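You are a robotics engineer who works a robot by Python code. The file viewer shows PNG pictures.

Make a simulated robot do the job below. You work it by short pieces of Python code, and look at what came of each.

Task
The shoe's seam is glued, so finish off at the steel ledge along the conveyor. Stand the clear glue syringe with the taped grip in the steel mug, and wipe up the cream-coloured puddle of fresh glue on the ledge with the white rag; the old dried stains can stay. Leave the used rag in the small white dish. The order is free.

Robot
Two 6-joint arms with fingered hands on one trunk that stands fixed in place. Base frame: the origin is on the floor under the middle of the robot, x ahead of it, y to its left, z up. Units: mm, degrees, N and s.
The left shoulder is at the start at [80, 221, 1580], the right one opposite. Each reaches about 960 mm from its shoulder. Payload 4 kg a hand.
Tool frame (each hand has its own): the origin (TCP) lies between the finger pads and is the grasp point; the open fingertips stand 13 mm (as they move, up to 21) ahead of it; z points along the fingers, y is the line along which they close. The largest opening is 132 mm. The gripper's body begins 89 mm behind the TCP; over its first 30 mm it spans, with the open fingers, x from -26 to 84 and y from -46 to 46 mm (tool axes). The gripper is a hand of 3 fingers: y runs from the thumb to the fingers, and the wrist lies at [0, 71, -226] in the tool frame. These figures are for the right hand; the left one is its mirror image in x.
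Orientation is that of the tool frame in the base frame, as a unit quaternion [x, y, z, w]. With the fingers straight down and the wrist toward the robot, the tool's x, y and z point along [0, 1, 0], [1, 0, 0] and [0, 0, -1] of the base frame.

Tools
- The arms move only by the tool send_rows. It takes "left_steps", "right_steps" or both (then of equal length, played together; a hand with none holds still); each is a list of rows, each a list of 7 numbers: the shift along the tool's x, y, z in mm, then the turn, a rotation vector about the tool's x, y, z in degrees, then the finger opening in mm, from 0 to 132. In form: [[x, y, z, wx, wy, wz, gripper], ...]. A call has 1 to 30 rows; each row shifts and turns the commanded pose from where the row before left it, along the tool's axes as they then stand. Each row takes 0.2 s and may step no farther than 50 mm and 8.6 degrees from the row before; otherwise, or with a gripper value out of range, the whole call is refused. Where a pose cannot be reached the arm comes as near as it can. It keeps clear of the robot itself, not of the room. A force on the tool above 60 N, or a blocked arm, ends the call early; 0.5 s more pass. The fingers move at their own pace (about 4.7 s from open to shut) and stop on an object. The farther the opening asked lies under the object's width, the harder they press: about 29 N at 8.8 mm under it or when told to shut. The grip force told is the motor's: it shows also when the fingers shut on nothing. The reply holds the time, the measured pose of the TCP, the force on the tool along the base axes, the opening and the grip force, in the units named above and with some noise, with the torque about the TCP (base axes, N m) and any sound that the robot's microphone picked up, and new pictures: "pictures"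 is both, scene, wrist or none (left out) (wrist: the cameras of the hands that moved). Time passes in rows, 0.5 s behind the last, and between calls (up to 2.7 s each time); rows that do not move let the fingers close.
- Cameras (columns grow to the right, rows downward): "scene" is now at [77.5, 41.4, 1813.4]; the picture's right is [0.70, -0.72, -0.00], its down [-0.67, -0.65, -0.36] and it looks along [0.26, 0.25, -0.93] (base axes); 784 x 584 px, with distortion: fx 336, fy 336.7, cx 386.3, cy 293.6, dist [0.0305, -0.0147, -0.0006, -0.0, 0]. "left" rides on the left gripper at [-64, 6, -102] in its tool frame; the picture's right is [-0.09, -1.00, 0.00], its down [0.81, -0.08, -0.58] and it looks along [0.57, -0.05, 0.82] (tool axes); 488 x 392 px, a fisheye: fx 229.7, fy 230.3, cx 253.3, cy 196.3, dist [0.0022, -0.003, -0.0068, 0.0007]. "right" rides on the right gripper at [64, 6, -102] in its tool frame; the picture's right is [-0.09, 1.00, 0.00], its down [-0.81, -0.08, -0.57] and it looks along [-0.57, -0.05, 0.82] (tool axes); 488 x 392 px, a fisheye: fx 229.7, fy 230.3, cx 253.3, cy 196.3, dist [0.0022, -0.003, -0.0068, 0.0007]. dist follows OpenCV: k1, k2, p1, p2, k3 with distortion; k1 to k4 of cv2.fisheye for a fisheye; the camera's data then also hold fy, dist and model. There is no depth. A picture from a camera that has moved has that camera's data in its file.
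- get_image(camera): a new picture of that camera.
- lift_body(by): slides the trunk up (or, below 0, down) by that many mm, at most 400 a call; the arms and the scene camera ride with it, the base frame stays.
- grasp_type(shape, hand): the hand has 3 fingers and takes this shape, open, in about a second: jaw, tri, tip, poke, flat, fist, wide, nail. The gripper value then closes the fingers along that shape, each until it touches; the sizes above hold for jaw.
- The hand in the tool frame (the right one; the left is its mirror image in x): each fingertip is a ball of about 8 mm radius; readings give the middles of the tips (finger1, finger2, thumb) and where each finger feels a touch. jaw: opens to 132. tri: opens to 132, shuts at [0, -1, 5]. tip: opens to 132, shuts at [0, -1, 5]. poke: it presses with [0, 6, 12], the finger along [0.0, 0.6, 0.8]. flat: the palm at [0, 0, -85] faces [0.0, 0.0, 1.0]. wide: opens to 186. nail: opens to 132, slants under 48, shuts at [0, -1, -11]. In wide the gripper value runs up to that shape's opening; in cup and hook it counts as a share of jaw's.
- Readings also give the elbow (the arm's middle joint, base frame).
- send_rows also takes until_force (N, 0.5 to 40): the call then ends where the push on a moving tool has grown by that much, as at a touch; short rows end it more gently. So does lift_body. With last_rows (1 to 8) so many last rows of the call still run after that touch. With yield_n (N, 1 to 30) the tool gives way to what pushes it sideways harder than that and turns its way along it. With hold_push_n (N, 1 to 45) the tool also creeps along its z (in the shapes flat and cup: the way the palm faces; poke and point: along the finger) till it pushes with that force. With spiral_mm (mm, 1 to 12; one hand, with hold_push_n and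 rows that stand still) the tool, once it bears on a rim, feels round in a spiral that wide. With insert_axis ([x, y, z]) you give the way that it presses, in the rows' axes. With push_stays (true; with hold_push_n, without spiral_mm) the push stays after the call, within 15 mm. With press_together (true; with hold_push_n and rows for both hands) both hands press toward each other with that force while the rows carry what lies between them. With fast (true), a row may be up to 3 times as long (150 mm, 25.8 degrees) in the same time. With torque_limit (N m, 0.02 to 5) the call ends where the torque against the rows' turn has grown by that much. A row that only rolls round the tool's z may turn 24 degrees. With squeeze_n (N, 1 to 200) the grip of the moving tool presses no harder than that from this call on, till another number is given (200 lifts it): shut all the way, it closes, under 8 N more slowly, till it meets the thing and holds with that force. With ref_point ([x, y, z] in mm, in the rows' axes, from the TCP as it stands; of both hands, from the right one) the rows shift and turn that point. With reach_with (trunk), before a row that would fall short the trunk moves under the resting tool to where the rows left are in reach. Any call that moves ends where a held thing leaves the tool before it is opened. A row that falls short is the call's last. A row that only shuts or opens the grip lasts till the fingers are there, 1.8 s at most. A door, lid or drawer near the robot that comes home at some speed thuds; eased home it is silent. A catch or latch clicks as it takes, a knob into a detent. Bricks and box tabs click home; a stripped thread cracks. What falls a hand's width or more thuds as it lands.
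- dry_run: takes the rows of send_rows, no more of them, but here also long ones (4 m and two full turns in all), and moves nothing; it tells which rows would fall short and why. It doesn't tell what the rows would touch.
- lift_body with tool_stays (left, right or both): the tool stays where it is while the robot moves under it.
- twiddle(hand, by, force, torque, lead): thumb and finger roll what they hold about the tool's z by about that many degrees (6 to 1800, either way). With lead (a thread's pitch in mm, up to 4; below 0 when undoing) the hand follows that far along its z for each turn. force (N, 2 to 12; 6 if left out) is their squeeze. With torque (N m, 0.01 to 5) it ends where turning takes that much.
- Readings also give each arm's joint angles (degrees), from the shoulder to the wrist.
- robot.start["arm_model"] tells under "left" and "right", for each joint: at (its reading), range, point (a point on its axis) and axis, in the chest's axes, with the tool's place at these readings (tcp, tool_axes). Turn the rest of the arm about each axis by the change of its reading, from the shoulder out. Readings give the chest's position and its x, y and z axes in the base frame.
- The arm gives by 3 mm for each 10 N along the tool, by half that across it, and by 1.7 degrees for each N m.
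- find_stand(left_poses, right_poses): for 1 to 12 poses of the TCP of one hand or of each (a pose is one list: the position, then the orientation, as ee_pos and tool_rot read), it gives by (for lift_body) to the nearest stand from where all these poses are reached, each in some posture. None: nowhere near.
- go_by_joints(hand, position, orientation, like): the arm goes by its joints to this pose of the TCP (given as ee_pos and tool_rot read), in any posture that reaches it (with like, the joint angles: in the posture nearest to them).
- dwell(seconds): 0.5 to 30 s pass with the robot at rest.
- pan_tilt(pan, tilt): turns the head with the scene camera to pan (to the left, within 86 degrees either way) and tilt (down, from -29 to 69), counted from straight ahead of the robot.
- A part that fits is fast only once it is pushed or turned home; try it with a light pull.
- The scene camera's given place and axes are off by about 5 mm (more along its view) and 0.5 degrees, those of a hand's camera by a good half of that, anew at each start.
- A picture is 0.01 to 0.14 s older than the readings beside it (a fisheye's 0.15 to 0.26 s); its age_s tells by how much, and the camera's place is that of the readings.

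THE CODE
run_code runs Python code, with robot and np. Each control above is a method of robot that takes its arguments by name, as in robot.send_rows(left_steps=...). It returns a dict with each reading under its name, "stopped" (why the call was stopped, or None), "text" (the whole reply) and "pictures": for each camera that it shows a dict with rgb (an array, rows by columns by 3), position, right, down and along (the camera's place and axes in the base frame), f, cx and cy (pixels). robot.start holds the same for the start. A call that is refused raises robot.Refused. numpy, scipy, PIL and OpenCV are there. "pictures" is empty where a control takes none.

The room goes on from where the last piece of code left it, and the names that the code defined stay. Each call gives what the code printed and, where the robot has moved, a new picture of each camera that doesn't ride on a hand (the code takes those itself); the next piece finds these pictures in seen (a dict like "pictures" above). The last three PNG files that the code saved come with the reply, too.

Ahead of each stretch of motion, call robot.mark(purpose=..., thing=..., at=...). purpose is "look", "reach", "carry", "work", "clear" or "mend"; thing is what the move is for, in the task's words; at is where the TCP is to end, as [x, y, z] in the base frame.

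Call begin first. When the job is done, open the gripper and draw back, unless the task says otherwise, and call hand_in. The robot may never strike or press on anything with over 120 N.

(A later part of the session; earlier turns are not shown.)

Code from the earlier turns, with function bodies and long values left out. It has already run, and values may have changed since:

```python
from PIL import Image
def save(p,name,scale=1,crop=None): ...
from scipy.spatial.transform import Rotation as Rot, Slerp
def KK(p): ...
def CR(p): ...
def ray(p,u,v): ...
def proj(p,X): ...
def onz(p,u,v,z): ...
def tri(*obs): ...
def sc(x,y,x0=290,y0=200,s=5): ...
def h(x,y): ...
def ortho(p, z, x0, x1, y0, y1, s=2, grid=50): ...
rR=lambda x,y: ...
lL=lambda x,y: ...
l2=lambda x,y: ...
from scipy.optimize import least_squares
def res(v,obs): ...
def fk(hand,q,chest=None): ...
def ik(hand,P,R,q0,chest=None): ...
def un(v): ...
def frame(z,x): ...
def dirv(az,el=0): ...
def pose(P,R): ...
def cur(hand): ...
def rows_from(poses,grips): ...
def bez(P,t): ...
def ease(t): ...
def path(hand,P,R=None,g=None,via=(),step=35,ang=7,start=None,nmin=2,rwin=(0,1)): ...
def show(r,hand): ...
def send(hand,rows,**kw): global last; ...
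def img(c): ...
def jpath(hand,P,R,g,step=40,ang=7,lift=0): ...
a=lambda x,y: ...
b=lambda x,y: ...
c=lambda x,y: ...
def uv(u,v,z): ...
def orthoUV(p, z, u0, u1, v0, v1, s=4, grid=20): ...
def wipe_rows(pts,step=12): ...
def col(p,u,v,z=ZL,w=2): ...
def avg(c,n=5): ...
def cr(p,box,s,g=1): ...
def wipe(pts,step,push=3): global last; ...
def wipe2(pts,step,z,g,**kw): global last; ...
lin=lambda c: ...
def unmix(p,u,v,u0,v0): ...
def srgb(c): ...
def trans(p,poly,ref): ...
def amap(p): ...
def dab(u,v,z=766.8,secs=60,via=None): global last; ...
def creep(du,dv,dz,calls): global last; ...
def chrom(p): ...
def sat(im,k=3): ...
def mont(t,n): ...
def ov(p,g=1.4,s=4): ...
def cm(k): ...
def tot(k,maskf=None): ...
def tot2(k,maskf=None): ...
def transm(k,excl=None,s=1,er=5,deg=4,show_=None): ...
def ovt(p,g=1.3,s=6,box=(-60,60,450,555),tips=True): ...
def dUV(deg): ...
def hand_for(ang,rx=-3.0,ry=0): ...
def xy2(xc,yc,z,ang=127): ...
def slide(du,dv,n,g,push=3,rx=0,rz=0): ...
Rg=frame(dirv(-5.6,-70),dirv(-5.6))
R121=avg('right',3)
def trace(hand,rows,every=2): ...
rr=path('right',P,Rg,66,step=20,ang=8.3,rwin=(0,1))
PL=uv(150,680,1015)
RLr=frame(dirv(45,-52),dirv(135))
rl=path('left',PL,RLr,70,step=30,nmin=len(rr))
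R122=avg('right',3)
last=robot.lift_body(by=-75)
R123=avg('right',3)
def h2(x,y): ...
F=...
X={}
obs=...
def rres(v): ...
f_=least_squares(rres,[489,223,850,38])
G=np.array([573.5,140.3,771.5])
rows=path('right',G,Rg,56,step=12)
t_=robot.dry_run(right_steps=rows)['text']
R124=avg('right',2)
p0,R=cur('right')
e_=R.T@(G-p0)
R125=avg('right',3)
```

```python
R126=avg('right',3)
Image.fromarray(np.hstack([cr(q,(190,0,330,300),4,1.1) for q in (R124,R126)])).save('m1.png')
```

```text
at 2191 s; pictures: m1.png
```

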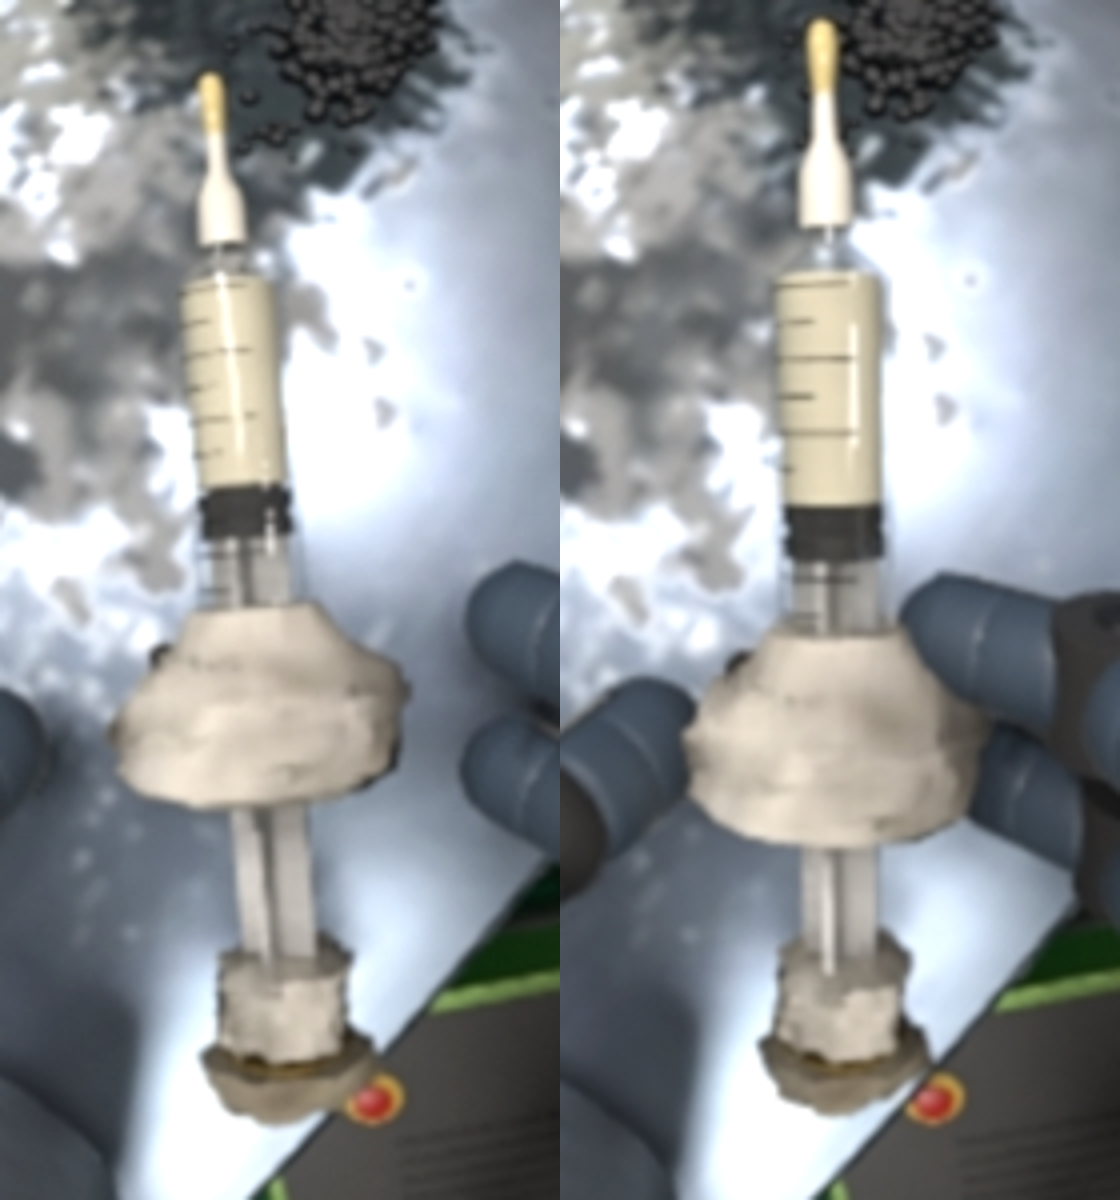

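```python
def c4(x,y):return (190+(x+.5)/4-.5,(y+.5)/4-.5)
A4=[(210,73),(222,244),(246,510),(288,1072)];B4=[(261,19),(265,226),(274,530),(285,1066)]
Tip,e_=tri((R122,*h2(501,120)),(R123,*h2(490,60)),(R124,*c4(*A4[0])));print('tip',Tip,e_)
Kn,e_=tri((R122,*h2(524,385)),(R123,*h2(523,431)),(R124,*c4(288,1058)));print('knob',Kn,e_)
Kn=onz(R124,*c4(*A4[3]),763.5);ax=un(Tip-Kn);print(ax,np.linalg.norm(Tip-Kn))
def s_of(px):
    o,d_=ray(R124,*c4(*px));return least_squares(lambda s:np.cross(Tip+ax*s[0]-o,d_),[0]).x[0]
ss=[s_of(q) for q in A4];print(np.round(ss,1))
def fitsyr(pic,px,T0,a0):
    rs=[ray(pic,*q) for q in px]
    def f(v):
        a_=un(v[3:]);return np.r_[np.concatenate([np.cross(v[:3]+a_*s-o,d_) for s,(o,d_) in zip(ss,rs)]),np.linalg.norm(v[3:])-1]
    f_=least_squares(f,np.r_[T0,a0]);print('res',np.round(np.abs(f_.fun).max(),2));return f_.x[:3],un(f_.x[3:])
T1,a1=fitsyr(R126,[c4(*q) for q in B4],Tip,ax)
p0,R=cur('right');Tt=R.T@(T1-p0);at_=R.T@a1
print(T1,np.round(a1,3).tolist(),'knob',T1+a1*ss[3],'tool tip',Tt,np.round(at_,3).tolist(),'ridge',Tt-90*at_)
```

```text
tip [669.7 128.9 758.6] [0.5, 0.6, 0.4]
knob [524.6 143.5 772.6] [0.6, 0.3, 0.3]
[ 1.  -0.1 -0. ] 154.3915682521368
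[  -0.4  -29.9  -68.8 -154.4]
res 0.15
[664.9 121.9 779.9] [0.978, -0.154, 0.14] knob [513.9 145.7 758.3] tool tip [90.9 10.6 23.3] [0.977, 0.062, 0.206] ridge [3.  5.  4.8]
at 2191 s; pictures: none, as the robot has not moved
```

```python
M=np.array([488,221,848.5])
Rrel=frame(dirv(105,-15),[0,0,-1])
print('axis at release',np.round(Rrel@at_,3).tolist(),'tip offset',Rrel@Tt)
Ph=M+[0,0,6]-Rrel@Tt;print(Ph)
def mugdist(q):
    rr_=np.hypot(*(q[:2]-M[:2]));return np.hypot(abs(rr_-38.6),max(q[2]-M[2],0))
def check(rows,every=3):
    p_,R_=cur('right');q_=np.array(last['right_joint angles'])
    hp=[([0,-22,3],8),([0,-52,-22],11),([0,-45,-85],14),([12,20,4],8),([12,52,-22],11),([-12,56,-22],11),([70,6,-102],18)]
    for i,rw in enumerate(rows):
        p_=p_+R_@np.array(rw[:3]);R_=R_@Rot.from_rotvec(np.radians(rw[3:6])).as_matrix()
        q_,e_=ik('right',p_,R_,q_,last['chest position']);w_=p_+R_@[0,71,-226]
        sp=[(p_+R_@(Tt+at_*s),r_) for s,r_ in ((0,2),(-20,4),(-40,7),(-60,7),(-90,20),(-120,6),(-145,14))]
        if i%every==every-1 or i==len(rows)-1:print(i,np.round(p_),np.round(q_),round(e_,1),'tun',round((685-w_[0]+w_[1])/1.414),'tip',np.round(sp[0][0]),'syr-mug',round(min(mugdist(q)-r_ for q,r_ in sp)),'hand-mug',round(min(mugdist(p_+R_@np.array(q))-r_ for q,r_ in hp)),'low',round(min(q[2]-r_ for q,r_ in sp)))
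rows=path('right',Ph,Rrel,10,via=[p0+[0,0,110],[570,140,975],[520,185,985]],step=24,ang=7.5,rwin=(.08,.95))
print(len(rows));check(rows)
print(robot.dry_run(right_steps=rows[:30])['text'])
```

```text
axis at release [-0.046, -0.068, -0.997] tip offset [-10.   -3.7 -93.9]
[498.  224.7 948.4]
22
2 [573. 141. 811.] [-35.  25.   0.  48.  32. -37. 105.] 0.0 tun 189 tip [665. 121. 818.] syr-mug 31 hand-mug 38 low 787
5 [570. 143. 863.] [-31.  24.   0.  59.  38. -48. 118.] 0.0 tun 149 tip [657. 110. 847.] syr-mug 25 hand-mug 60 low 838
8 [563. 149. 913.] [-27.  24.   0.  65.  47. -55. 133.] 0.0 tun 110 tip [636. 109. 870.] syr-mug 70 hand-mug 83 low 868
11 [548. 162. 949.] [-24.  23.   0.  68.  56. -55. 147.] 0.0 tun 88 tip [600. 123. 880.] syr-mug 85 hand-mug 94 low 878
14 [530. 182. 965.] [-24.  20.   0.  68.  66. -49. 158.] 0.0 tun 89 tip [556. 153. 879.] syr-mug 63 hand-mug 95 low 877
17 [512. 203. 963.] [-25.  17.   0.  64.  79. -41. 164.] 0.0 tun 110 tip [515. 189. 869.] syr-mug 19 hand-mug 93 low 867
20 [500. 221. 952.] [-27.  16.   0.  60.  90. -36. 162.] 0.0 tun 133 tip [490. 217. 858.] syr-mug 33 hand-mug 85 low 856
21 [498. 225. 948.] [-28.  16.   0.  59.  91. -35. 160.] 0.0 tun 138 tip [488. 221. 854.] syr-mug 37 hand-mug 79 low 852
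every row is in reach
right fingertips at the last pose, as now bent (base frame): [[479.0, 219.0, 936.0], [471.0, 224.0, 959.0], [518.0, 232.0, 948.0]]
at 2191 s; pictures: scene
```

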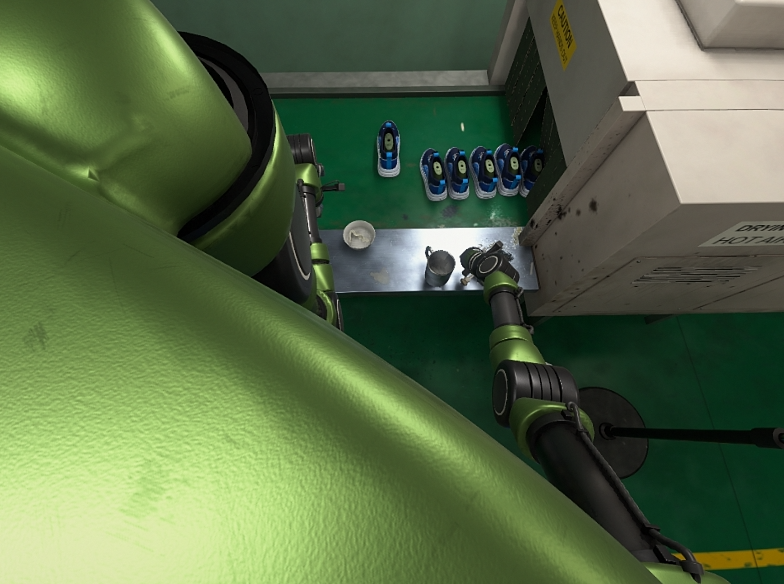

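```python
Ph=np.array([493,222.5,950])
chs=last['chest position']
qa,_=ik('right',p0,R,last['right_joint angles'],chs);qb,_=ik('right',Ph,Rrel,qa,chs)
for n in range(14,31):
    ps=[]
    for k in range(n+1):
        t=ease(k/n);w=np.clip((t-.08)/.87,0,1)
        ps.append((bez([p0,p0+[0,0,110],[568,145,975],[518,190,985],Ph],t),Rot.from_matrix(fk('right',qa+(qb-qa)*w,chs)[1]).as_matrix()))
    ps[0]=(p0,R);ps[-1]=(Ph,Rrel)
    rows=rows_from(ps,[10]*n);a_=np.array(rows)
    if np.linalg.norm(a_[:,:3],axis=1).max()<=22 and np.linalg.norm(a_[:,3:6],axis=1).max()<=7.5:break
print(n);check(rows)
t_=robot.dry_run(right_steps=rows)['text'];print(t_);assert 'every row' in t_
clr=min(mugdist(p_+R_@(Tt+at_*s))-r_ for p_,R_ in ps for s,r_ in ((0,2),(-20,4),(-40,7),(-90,20),(-145,14)));print(clr);assert clr>12
robot.mark(purpose='carry',thing='glue syringe with the taped grip',at=[493,222.5,870])
r=send('right',rows)
R127=avg('right',3);S127=avg('scene')
save(R127,'r.png',2);Image.fromarray(cr(S127,(400,215,520,305),9,1.0)).save('c.png')
```

```text
22
2 [573. 142. 811.] [-36.  25.   0.  48.  32. -37. 106.] 0.0 tun 191 tip [664. 120. 818.] syr-mug 30 hand-mug 38 low 787
5 [570. 144. 863.] [-33.  22.   0.  61.  34. -45. 123.] 0.0 tun 163 tip [655. 106. 850.] syr-mug 21 hand-mug 61 low 838
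8 [562. 151. 913.] [-29.  21.   0.  70.  39. -49. 141.] 0.0 tun 134 tip [632. 102. 874.] syr-mug 67 hand-mug 83 low 872
11 [547. 165. 950.] [-26.  19.   0.  74.  47. -49. 157.] 0.0 tun 114 tip [595. 117. 884.] syr-mug 83 hand-mug 92 low 882
14 [527. 185. 965.] [-25.  17.   0.  74.  58. -44. 168.] 0.0 tun 111 tip [551. 150. 881.] syr-mug 63 hand-mug 95 low 879
17 [509. 204. 964.] [-26.  15.   0.  68.  74. -39. 169.] 0.0 tun 121 tip [510. 188. 871.] syr-mug 20 hand-mug 94 low 869
20 [496. 219. 953.] [-27.  15.   0.  61.  89. -36. 163.] 0.0 tun 135 tip [486. 215. 860.] syr-mug 32 hand-mug 86 low 858
21 [493. 222. 950.] [-28.  15.   0.  61.  90. -35. 162.] 0.0 tun 140 tip [483. 219. 856.] syr-mug 32 hand-mug 80 low 854
every row is in reach
right fingertips at the last pose, as now bent (base frame): [[475.0, 217.0, 938.0], [466.0, 222.0, 961.0], [514.0, 230.0, 949.0]]
20.12602459710971
t 2195.9 stopped None
  ee_pos [493.3, 221.2, 950.0]
  tool_rot [0.628, -0.485, -0.482, -0.371]
  ft_force [1.5, 0.9, 0.3]
  ft_torque [0.0, 0.03, -0.01]
  grip_width 30.3
  grip_force 8.9
  fingertips [[11.3, 20.3, 4.5], [-11.8, 25.3, 5.3], [0.6, -23.3, 2.0]]
  joint angles [-28.0, 14.1, 0.0, 62.5, 89.4, -34.9, 162.9]
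  chest [2.6, 1.3, 1481.1]
  + right_touch [[4.9, 22.1, 0.9], [-8.3, 21.2, 5.5], [-0.5, -15.9, 1.5]]
  + right joints allow a turn about the tool's z of [0.0, -60.0]
at 2196 s; pictures: scene, r.png, c.png
```

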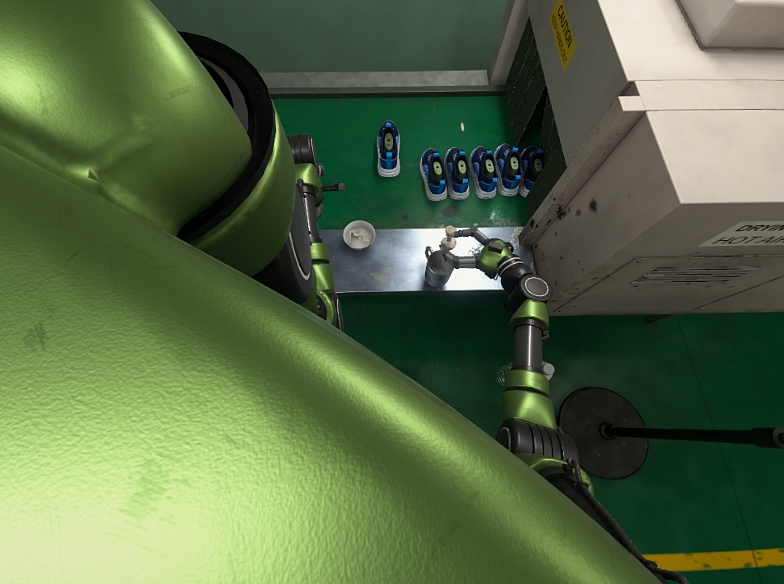

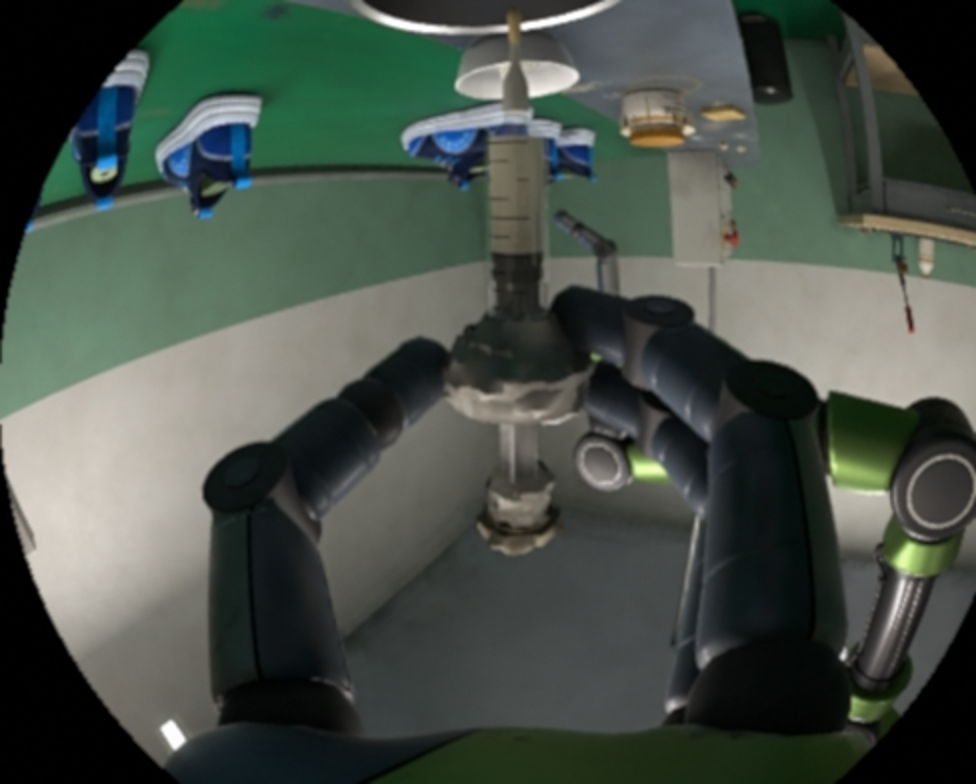

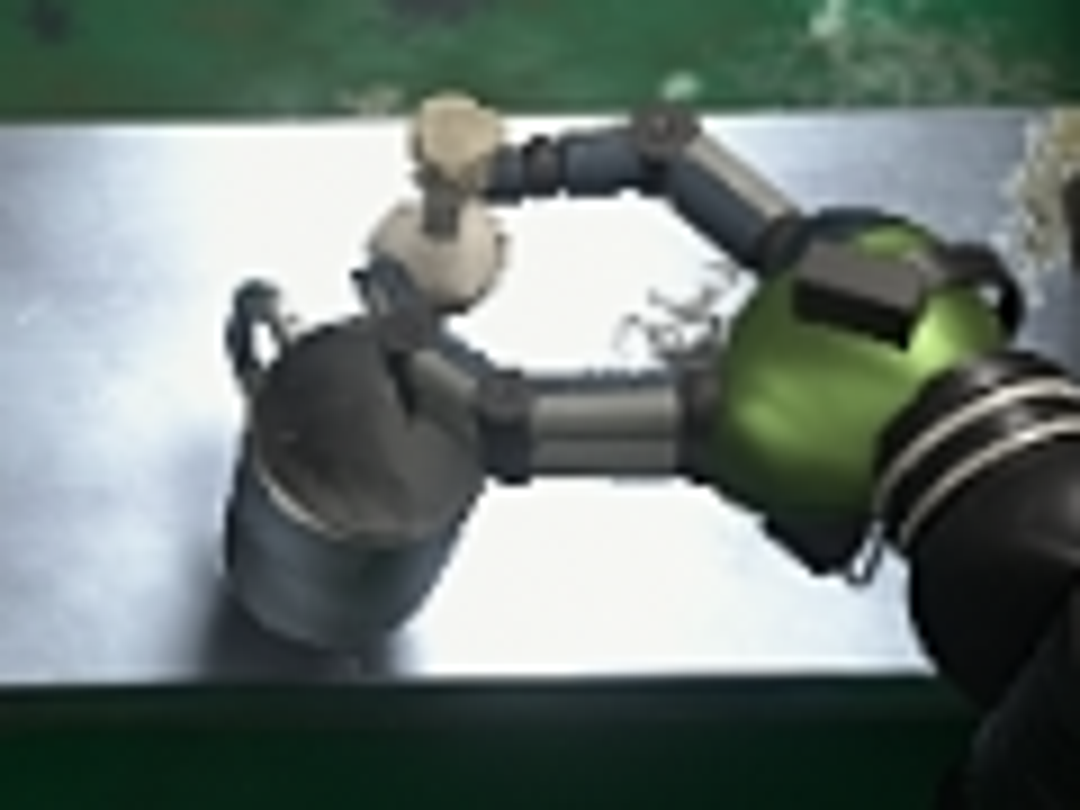

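```python
P=np.array([493,222,872.])
rows=path('right',P,Rrel,10,step=13)
t_=robot.dry_run(right_steps=rows)['text'];print(len(rows),t_);assert 'every row' in t_
r=send('right',rows)
R128=avg('right',3);S128=avg('scene')
save(R128,'r.png',2);Image.fromarray(cr(S128,(400,215,520,305),9,1.0)).save('c.png')
```

```text
8 every row is in reach
right fingertips at the last pose, as now bent (base frame): [[473.0, 218.0, 859.0], [467.0, 223.0, 883.0], [514.0, 231.0, 872.0]]
t 2197.9 stopped None
  ee_pos [493.2, 222.8, 872.4]
  tool_rot [0.628, -0.484, -0.483, -0.372]
  ft_force [0.4, 0.0, -1.1]
  ft_torque [0.02, -0.03, -0.02]
  grip_width 30.3
  grip_force 8.5
  fingertips [[11.6, 22.4, 4.7], [-11.8, 25.3, 5.3], [-0.1, -22.6, 4.3]]
  joint angles [-28.2, 24.2, 0.0, 31.8, 116.4, -39.6, 129.5]
  chest [2.9, 1.5, 1481.1]
  + right_touch [[4.9, 21.8, 2.0], [-8.3, 20.8, 4.9], [-0.1, -15.8, 2.3]]
  + right joints allow a turn about the tool's z of [20.0, -10.0]
at 2198 s; pictures: scene, r.png, c.png
```

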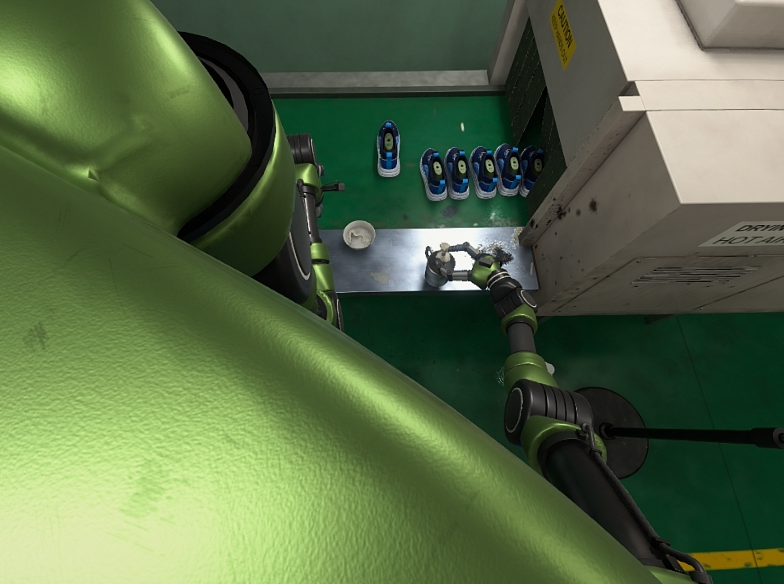

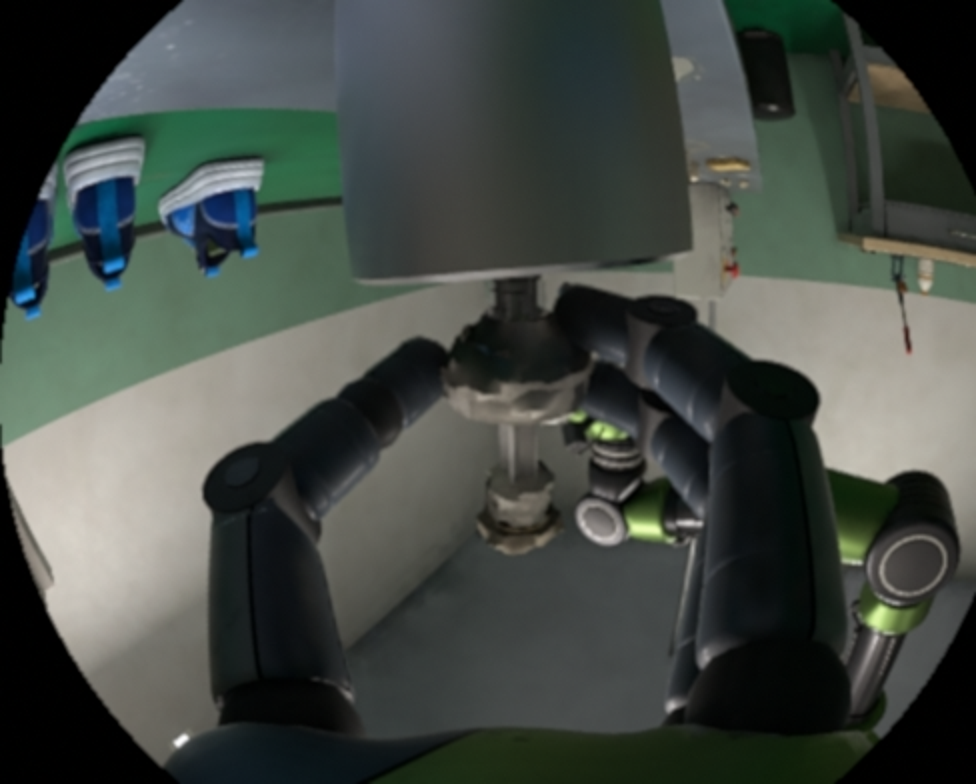

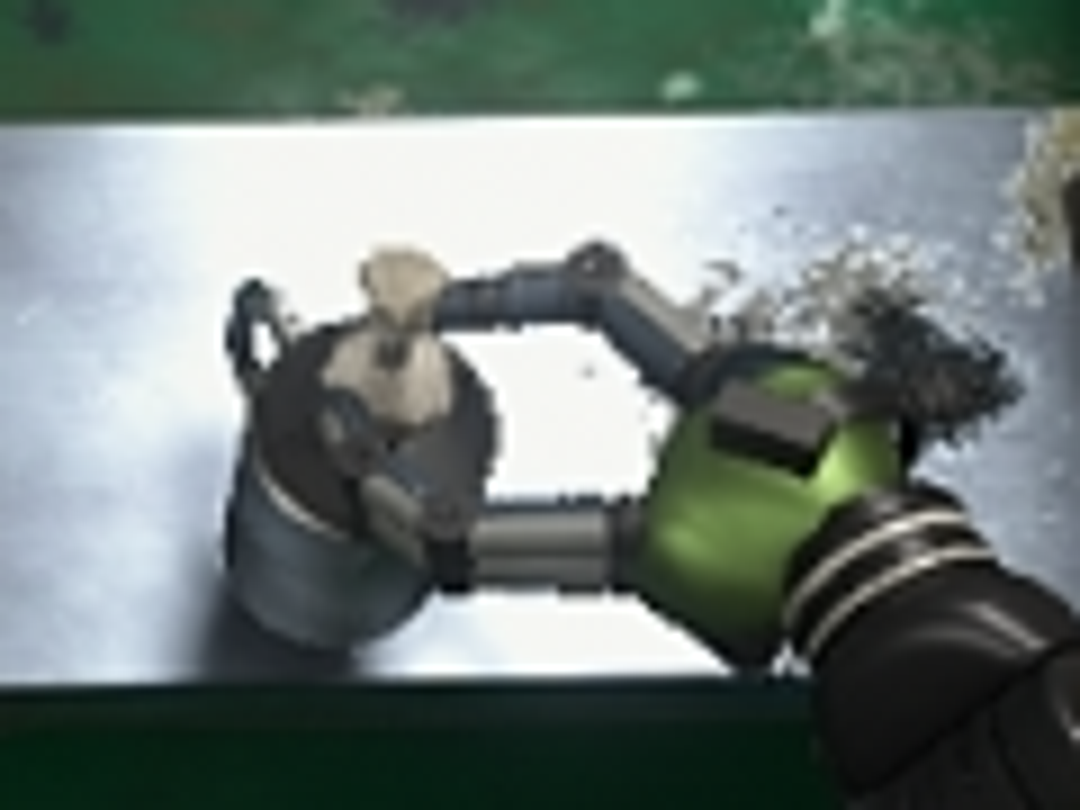

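```python
p0,R=cur('right')
PE=np.array([470,75,985.])
robot.mark(purpose='clear',thing='glue syringe with the taped grip',at=list(map(float,PE)))
up=R.T@[0,0,1.]
rows=[[0,0,0,0,0,0,46]]+[list(map(float,up*k))+[0,0,0,g_] for k,g_ in ((3,46),(3,90),(1,90),(1,90),(1,90),(1,90),(1,90))]
r=send('right',rows)
R129=avg('right',3);S129=avg('scene')
save(R129,'r.png',2);Image.fromarray(cr(S129,(400,215,520,305),9,1.0)).save('c.png')
```

```text
t 2200.7 stopped None
  ee_pos [492.9, 221.9, 883.4]
  tool_rot [0.63, -0.481, -0.484, -0.369]
  ft_force [0.0, 0.3, 0.5]
  ft_torque [0.0, 0.03, -0.02]
  grip_width 90.3
  grip_force 0.0
  fingertips [[11.8, 52.6, 5.1], [-11.9, 52.7, 5.0], [-0.5, -54.2, 3.8]]
  joint angles [-27.9, 22.2, 0.0, 37.7, 111.2, -38.6, 135.5]
  chest [2.8, 1.4, 1481.1]
  + right joints allow a turn about the tool's z of [10.0, -10.0]
at 2201 s; pictures: scene, r.png, c.png
```

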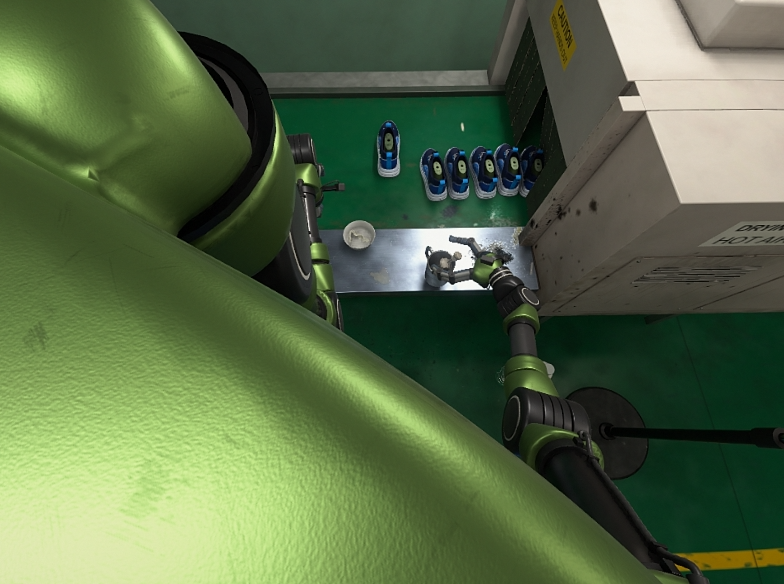

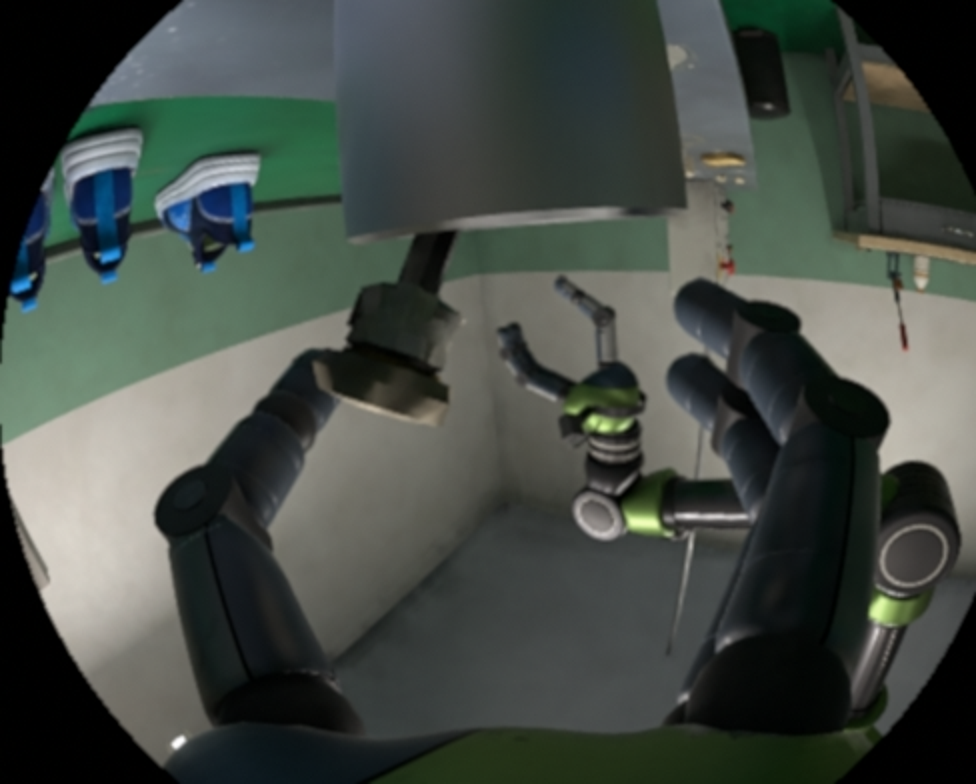

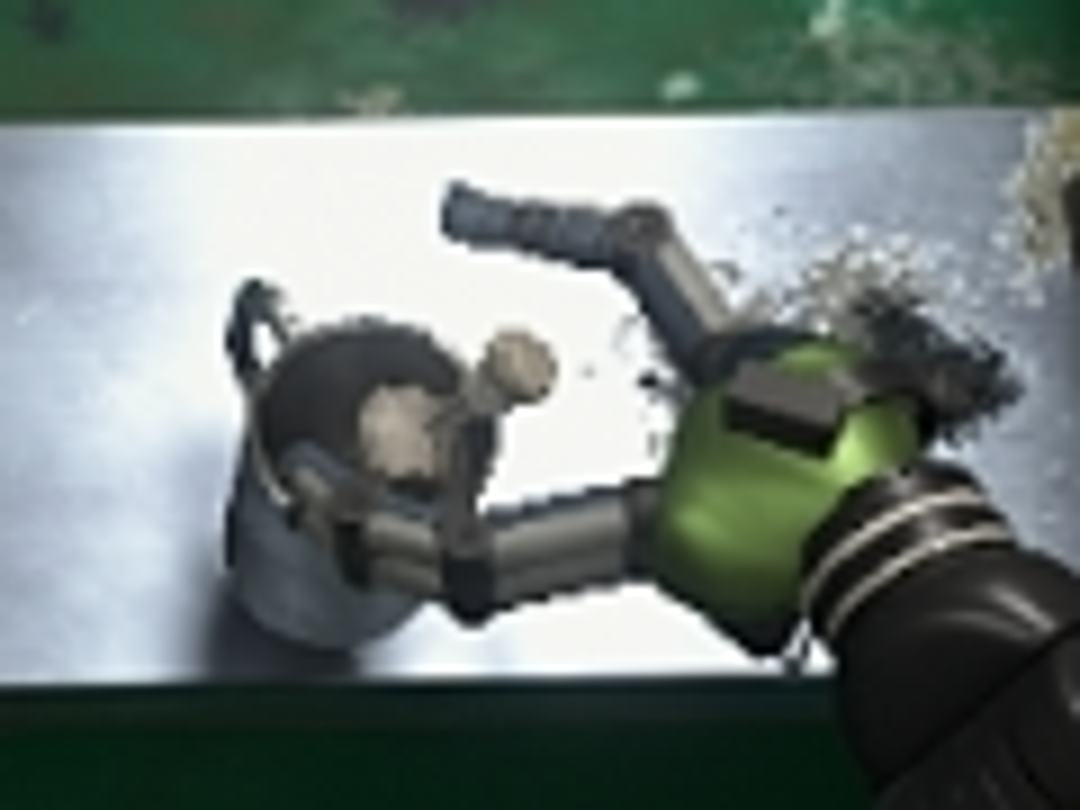

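```python
def c9(x,y):return (400+(x+.5)/9-.5,215+(y+.5)/9-.5)
K,e_=tri((R129,*h2(382,385)),(S129,*c9(520,367)));print(K,e_)
K0,e_=tri((R128,*h2(518,530)),(S128,*c9(405,280)));print('held',K0,e_)
p0,R=cur('right');print('tool',R.T@(K-p0),'radial',np.hypot(*(K[:2]-M[:2])))
for Ls in (140,150):
    for zf in (753,756):print(Ls,zf,np.degrees(np.arccos(min(1,(K[2]-zf)/Ls))))
print(np.degrees(np.arctan2(np.hypot(*(K[:2]-M[:2]))+34,K[2]-754)))
```

```text
[525.8 204.5 876.6] [0.3, 0.3]
held [491.5 235.9 934.3] [2.0, 2.0]
tool [ 13.1 -27.2 -22.8] radial 41.231853744905685
140 753 27.98972286839173
140 756 30.502928702379364
150 753 34.496275922368774
150 756 36.47050095493087
31.52971099515721
at 2201 s; pictures: none, as the robot has not moved
```

```python
PE=np.array([470,85,960.])
RE=frame(dirv(105,-25),[0,0,-1])
rows=path('right',PE,RE,120,via=[p0+[3,-5,60]],step=20,rwin=(.2,1))
trace('right',rows,2)
t_=robot.dry_run(right_steps=rows)['text'];print(len(rows),t_);assert 'every row' in t_
robot.mark(purpose='clear',thing='glue syringe with the taped grip',at=list(map(float,PE)))
r=send('right',rows)
last=robot.dwell(seconds=2)
R130=avg('right',3);S130=avg('scene',6);L130=avg('left',3)
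Image.fromarray(np.hstack([R130['rgb'],L130['rgb']])).resize((1708,686),Image.BICUBIC).save('r.png');Image.fromarray(cr(S130,(330,205,500,305),8,1.05)).save('c.png')
```

```text
1 [493. 219. 897.] [-27.  21.   0.  42. 107. -38. 141.] 0.0 wrist [482. -10. 956.] 136
3 [492. 208. 915.] [-26.  17.   0.  53.  97. -37. 152.] 0.0 wrist [481. -20. 978.] 130
5 [489. 185. 933.] [-24.  12.   0.  64.  84. -38. 164.] 0.0 wrist [ 476.  -40. 1005.] 119
7 [483. 152. 946.] [-21.   8.   0.  74.  75. -42. 172.] 0.0 wrist [ 469.  -70. 1028.] 103
9 [476. 115. 955.] [-17.   4.   0.  80.  73. -46. 172.] 7.9 wrist [ 461. -104. 1045.] 85
11 [470.  85. 960.] [-13.   2.   0.  84.  71. -50. 172.] 10.8 wrist [ 454. -131. 1056.] 70
12 right hand would fall short: row 10 (row 10: joint 6 at its end (1 is at the shoulder); short by 19.0 mm and 2.0 degrees; another posture of the arm reaches the last pose; with reach_with the robot looks for a place from which the rows are in reach)
right fingertips at the last pose, as now bent (base frame): [[419.0, 71.0, 947.0], [416.0, 81.0, 969.0], [521.0, 102.0, 958.0]]
Traceback (most recent call last):
  File "code151", line 5, in <module>
    t_=robot.dry_run(right_steps=rows)['text'];print(len(rows),t_);assert 'every row' in t_
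                                                                          ^^^^^^^^^^^^^^^^^
AssertionError
at 2202 s; pictures: scene
```

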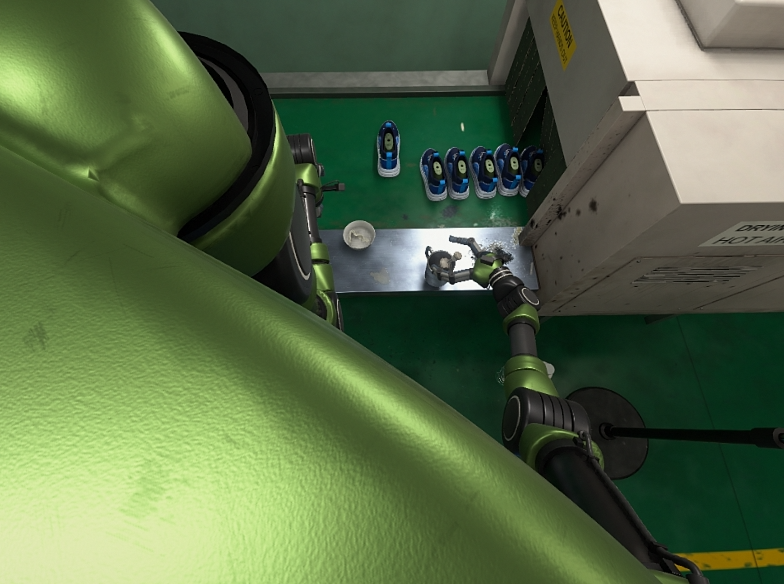

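```python
PE=np.array([460,80,965.])
RE=frame(dirv(100,-32),[0,0,-1])@Rot.from_euler('z',-18,degrees=True).as_matrix()
best=None
for sg in (-20,20):
    Rc=frame(dirv(100,-32),[0,0,-1])@Rot.from_euler('z',sg,degrees=True).as_matrix()
    q_,e_=ik('right',PE,Rc,last['right_joint angles'],last['chest position']);print(sg,q_,e_)
    if e_<.1 and (best is None or q_[6]<best[0]):best=(q_[6],Rc)
RE=best[1]
rows=path('right',PE,RE,120,via=[p0+[3,-5,65]],step=20,rwin=(.25,1))
trace('right',rows,2)
p_,R_=cur('right');dm=[]
for rw in rows:
    p_=p_+R_@np.array(rw[:3]);R_=R_@Rot.from_rotvec(np.radians(rw[3:6])).as_matrix()
    dm.append(round(min(np.linalg.norm(p_+R_@np.array(q)-K)-r_-14 for q,r_ in (([0,-54,4],8),([0,-66,-30],11),([12,53,5],8),([70,6,-102],20)))))
print(dm);assert min(dm)>5
t_=robot.dry_run(right_steps=rows)['text'];print(len(rows),t_);assert 'every row' in t_
robot.mark(purpose='clear',thing='glue syringe with the taped grip',at=list(map(float,PE)))
r=send('right',rows)
last=robot.dwell(seconds=2)
R130=avg('right',3);S130=avg('scene',6);L130=avg('left',3)
Image.fromarray(np.hstack([R130['rgb'],L130['rgb']])).resize((1708,686),Image.BICUBIC).save('r.png');Image.fromarray(cr(S130,(330,205,500,305),8,1.05)).save('c.png')
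```

```text
-20 [-14.   -2.4   0.   92.   73.5 -48.8 155.5] 3.393463246350395e-13
20 [-11.9  -1.6   0.   79.6  74.2 -41.5 172. ] 110.682840443629
1 [493. 219. 897.] [-28.  21.   0.  42. 107. -38. 141.] 0.0 wrist [482. -10. 955.] 136
3 [492. 210. 915.] [-27.  17.   0.  51.  99. -37. 149.] 0.0 wrist [481. -19. 974.] 131
5 [488. 190. 932.] [-25.  12.   0.  64.  89. -38. 156.] 0.0 wrist [ 473.  -35. 1003.] 125
7 [481. 161. 947.] [-23.   7.   0.  75.  81. -40. 159.] 0.0 wrist [ 462.  -61. 1028.] 115
9 [472. 126. 957.] [-19.   2.   0.  84.  76. -44. 159.] 0.0 wrist [ 448.  -92. 1048.] 103
11 [463.  93. 963.] [-16.  -1.   0.  90.  74. -47. 157.] 0.0 wrist [ 435. -122. 1060.] 91
12 [460.  80. 965.] [-14.  -2.   0.  92.  73. -49. 155.] 0.0 wrist [ 430. -133. 1064.] 86
[19, 20, 22, 25, 31, 38, 48, 59, 72, 86, 100, 113, 124]
13 every row is in reach
right fingertips at the last pose, as now bent (base frame): [[417.0, 61.0, 937.0], [406.0, 71.0, 956.0], [507.0, 101.0, 979.0]]
t 2204.7 stopped None
  ee_pos [460.2, 78.9, 966.3]
  tool_rot [0.756, -0.439, -0.31, -0.373]
  ft_force [-1.3, 0.6, -0.3]
  ft_torque [-0.03, -0.01, 0.0]
  grip_width 119.8
  grip_force 0.0
  fingertips [[12.1, 68.1, 6.1], [-12.1, 67.1, 6.3], [0.0, -69.9, 4.5]]
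  joint angles [-13.9, -3.3, 0.0, 93.1, 73.5, -48.6, 155.7]
  chest [3.2, 2.0, 1481.0]
  + right joints allow a turn about the tool's z of [10.0, -110.0]
at 2207 s; pictures: scene, r.png, c.png
```

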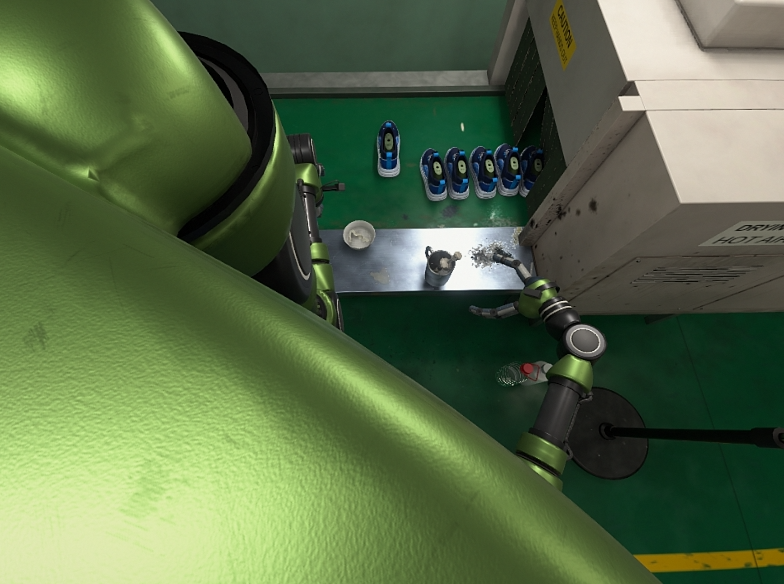

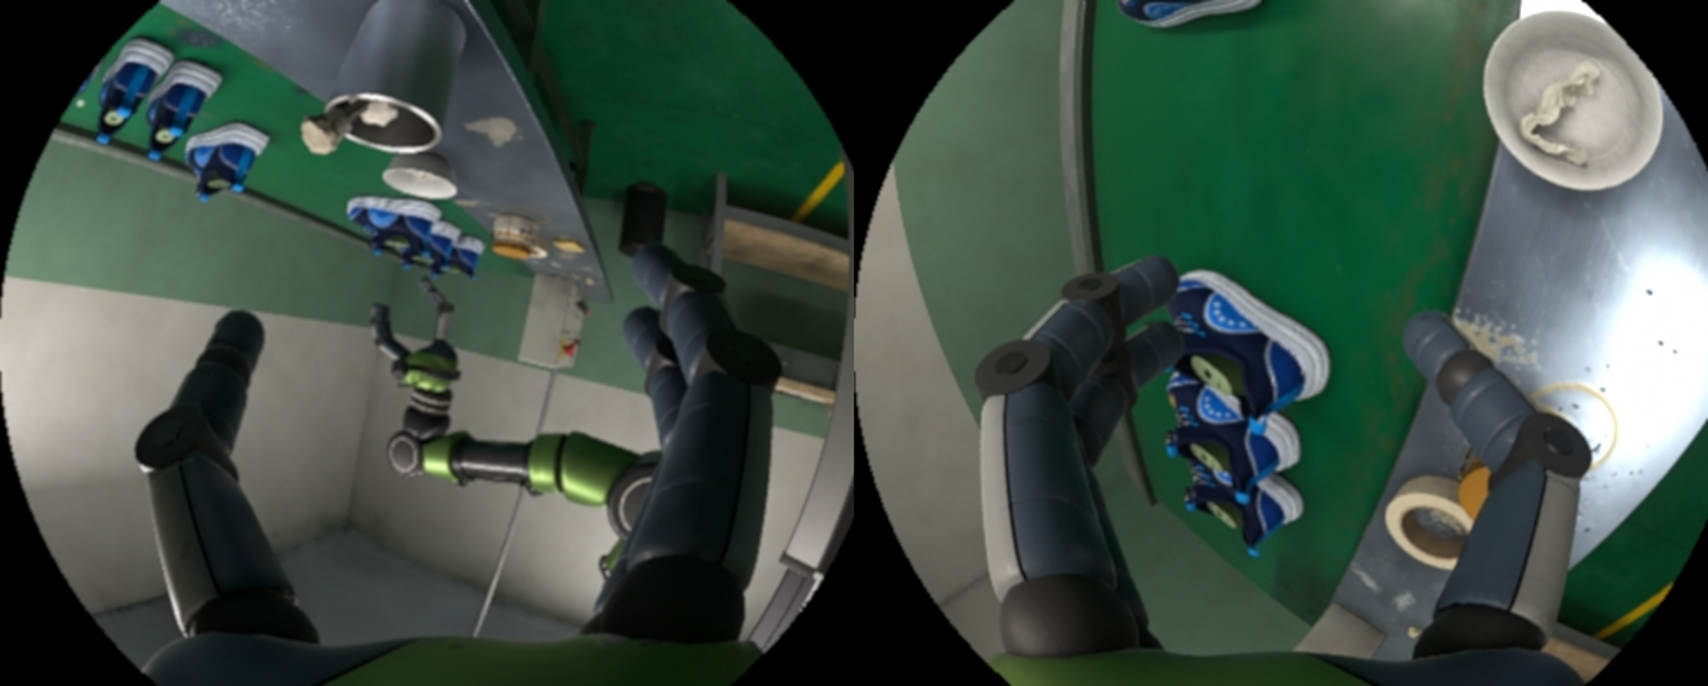

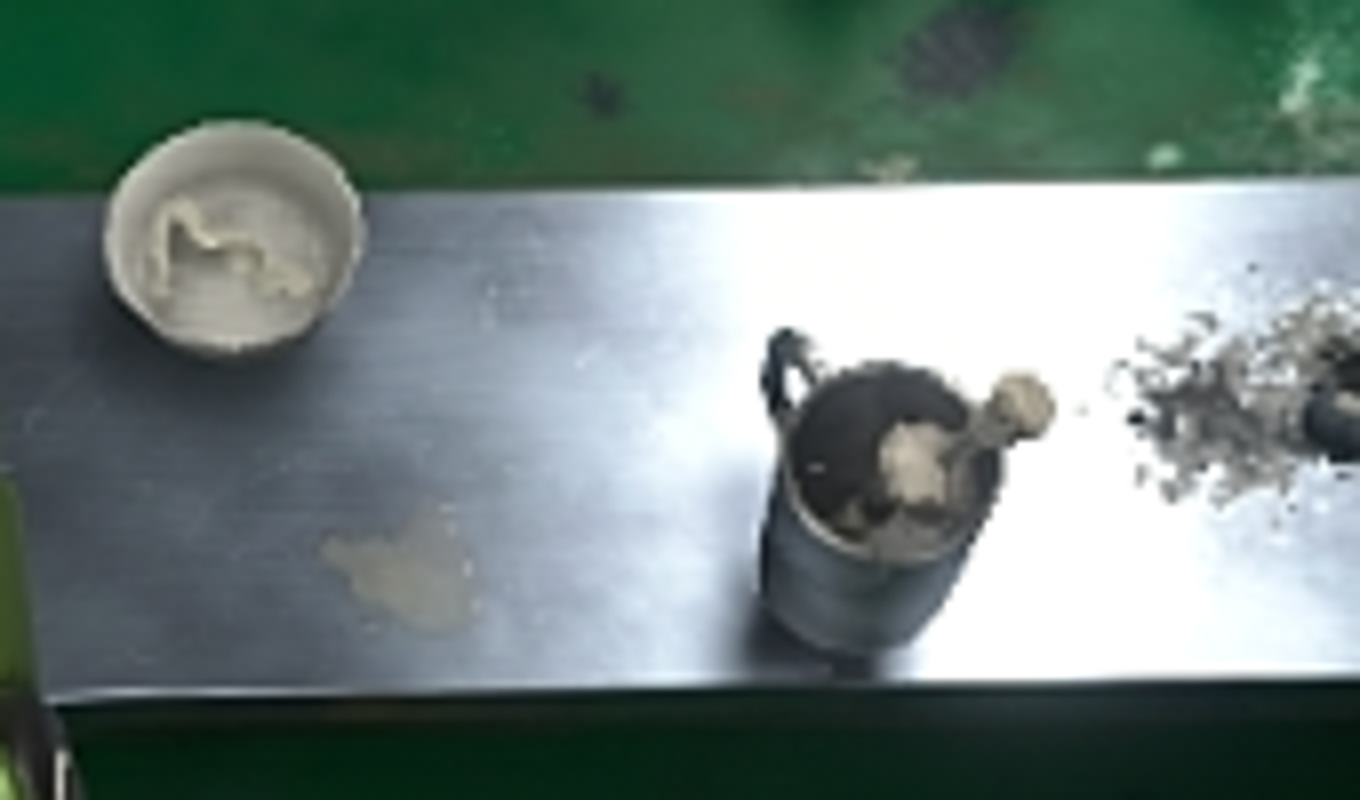

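Request:
hand_in()

```text
Handed in.
```

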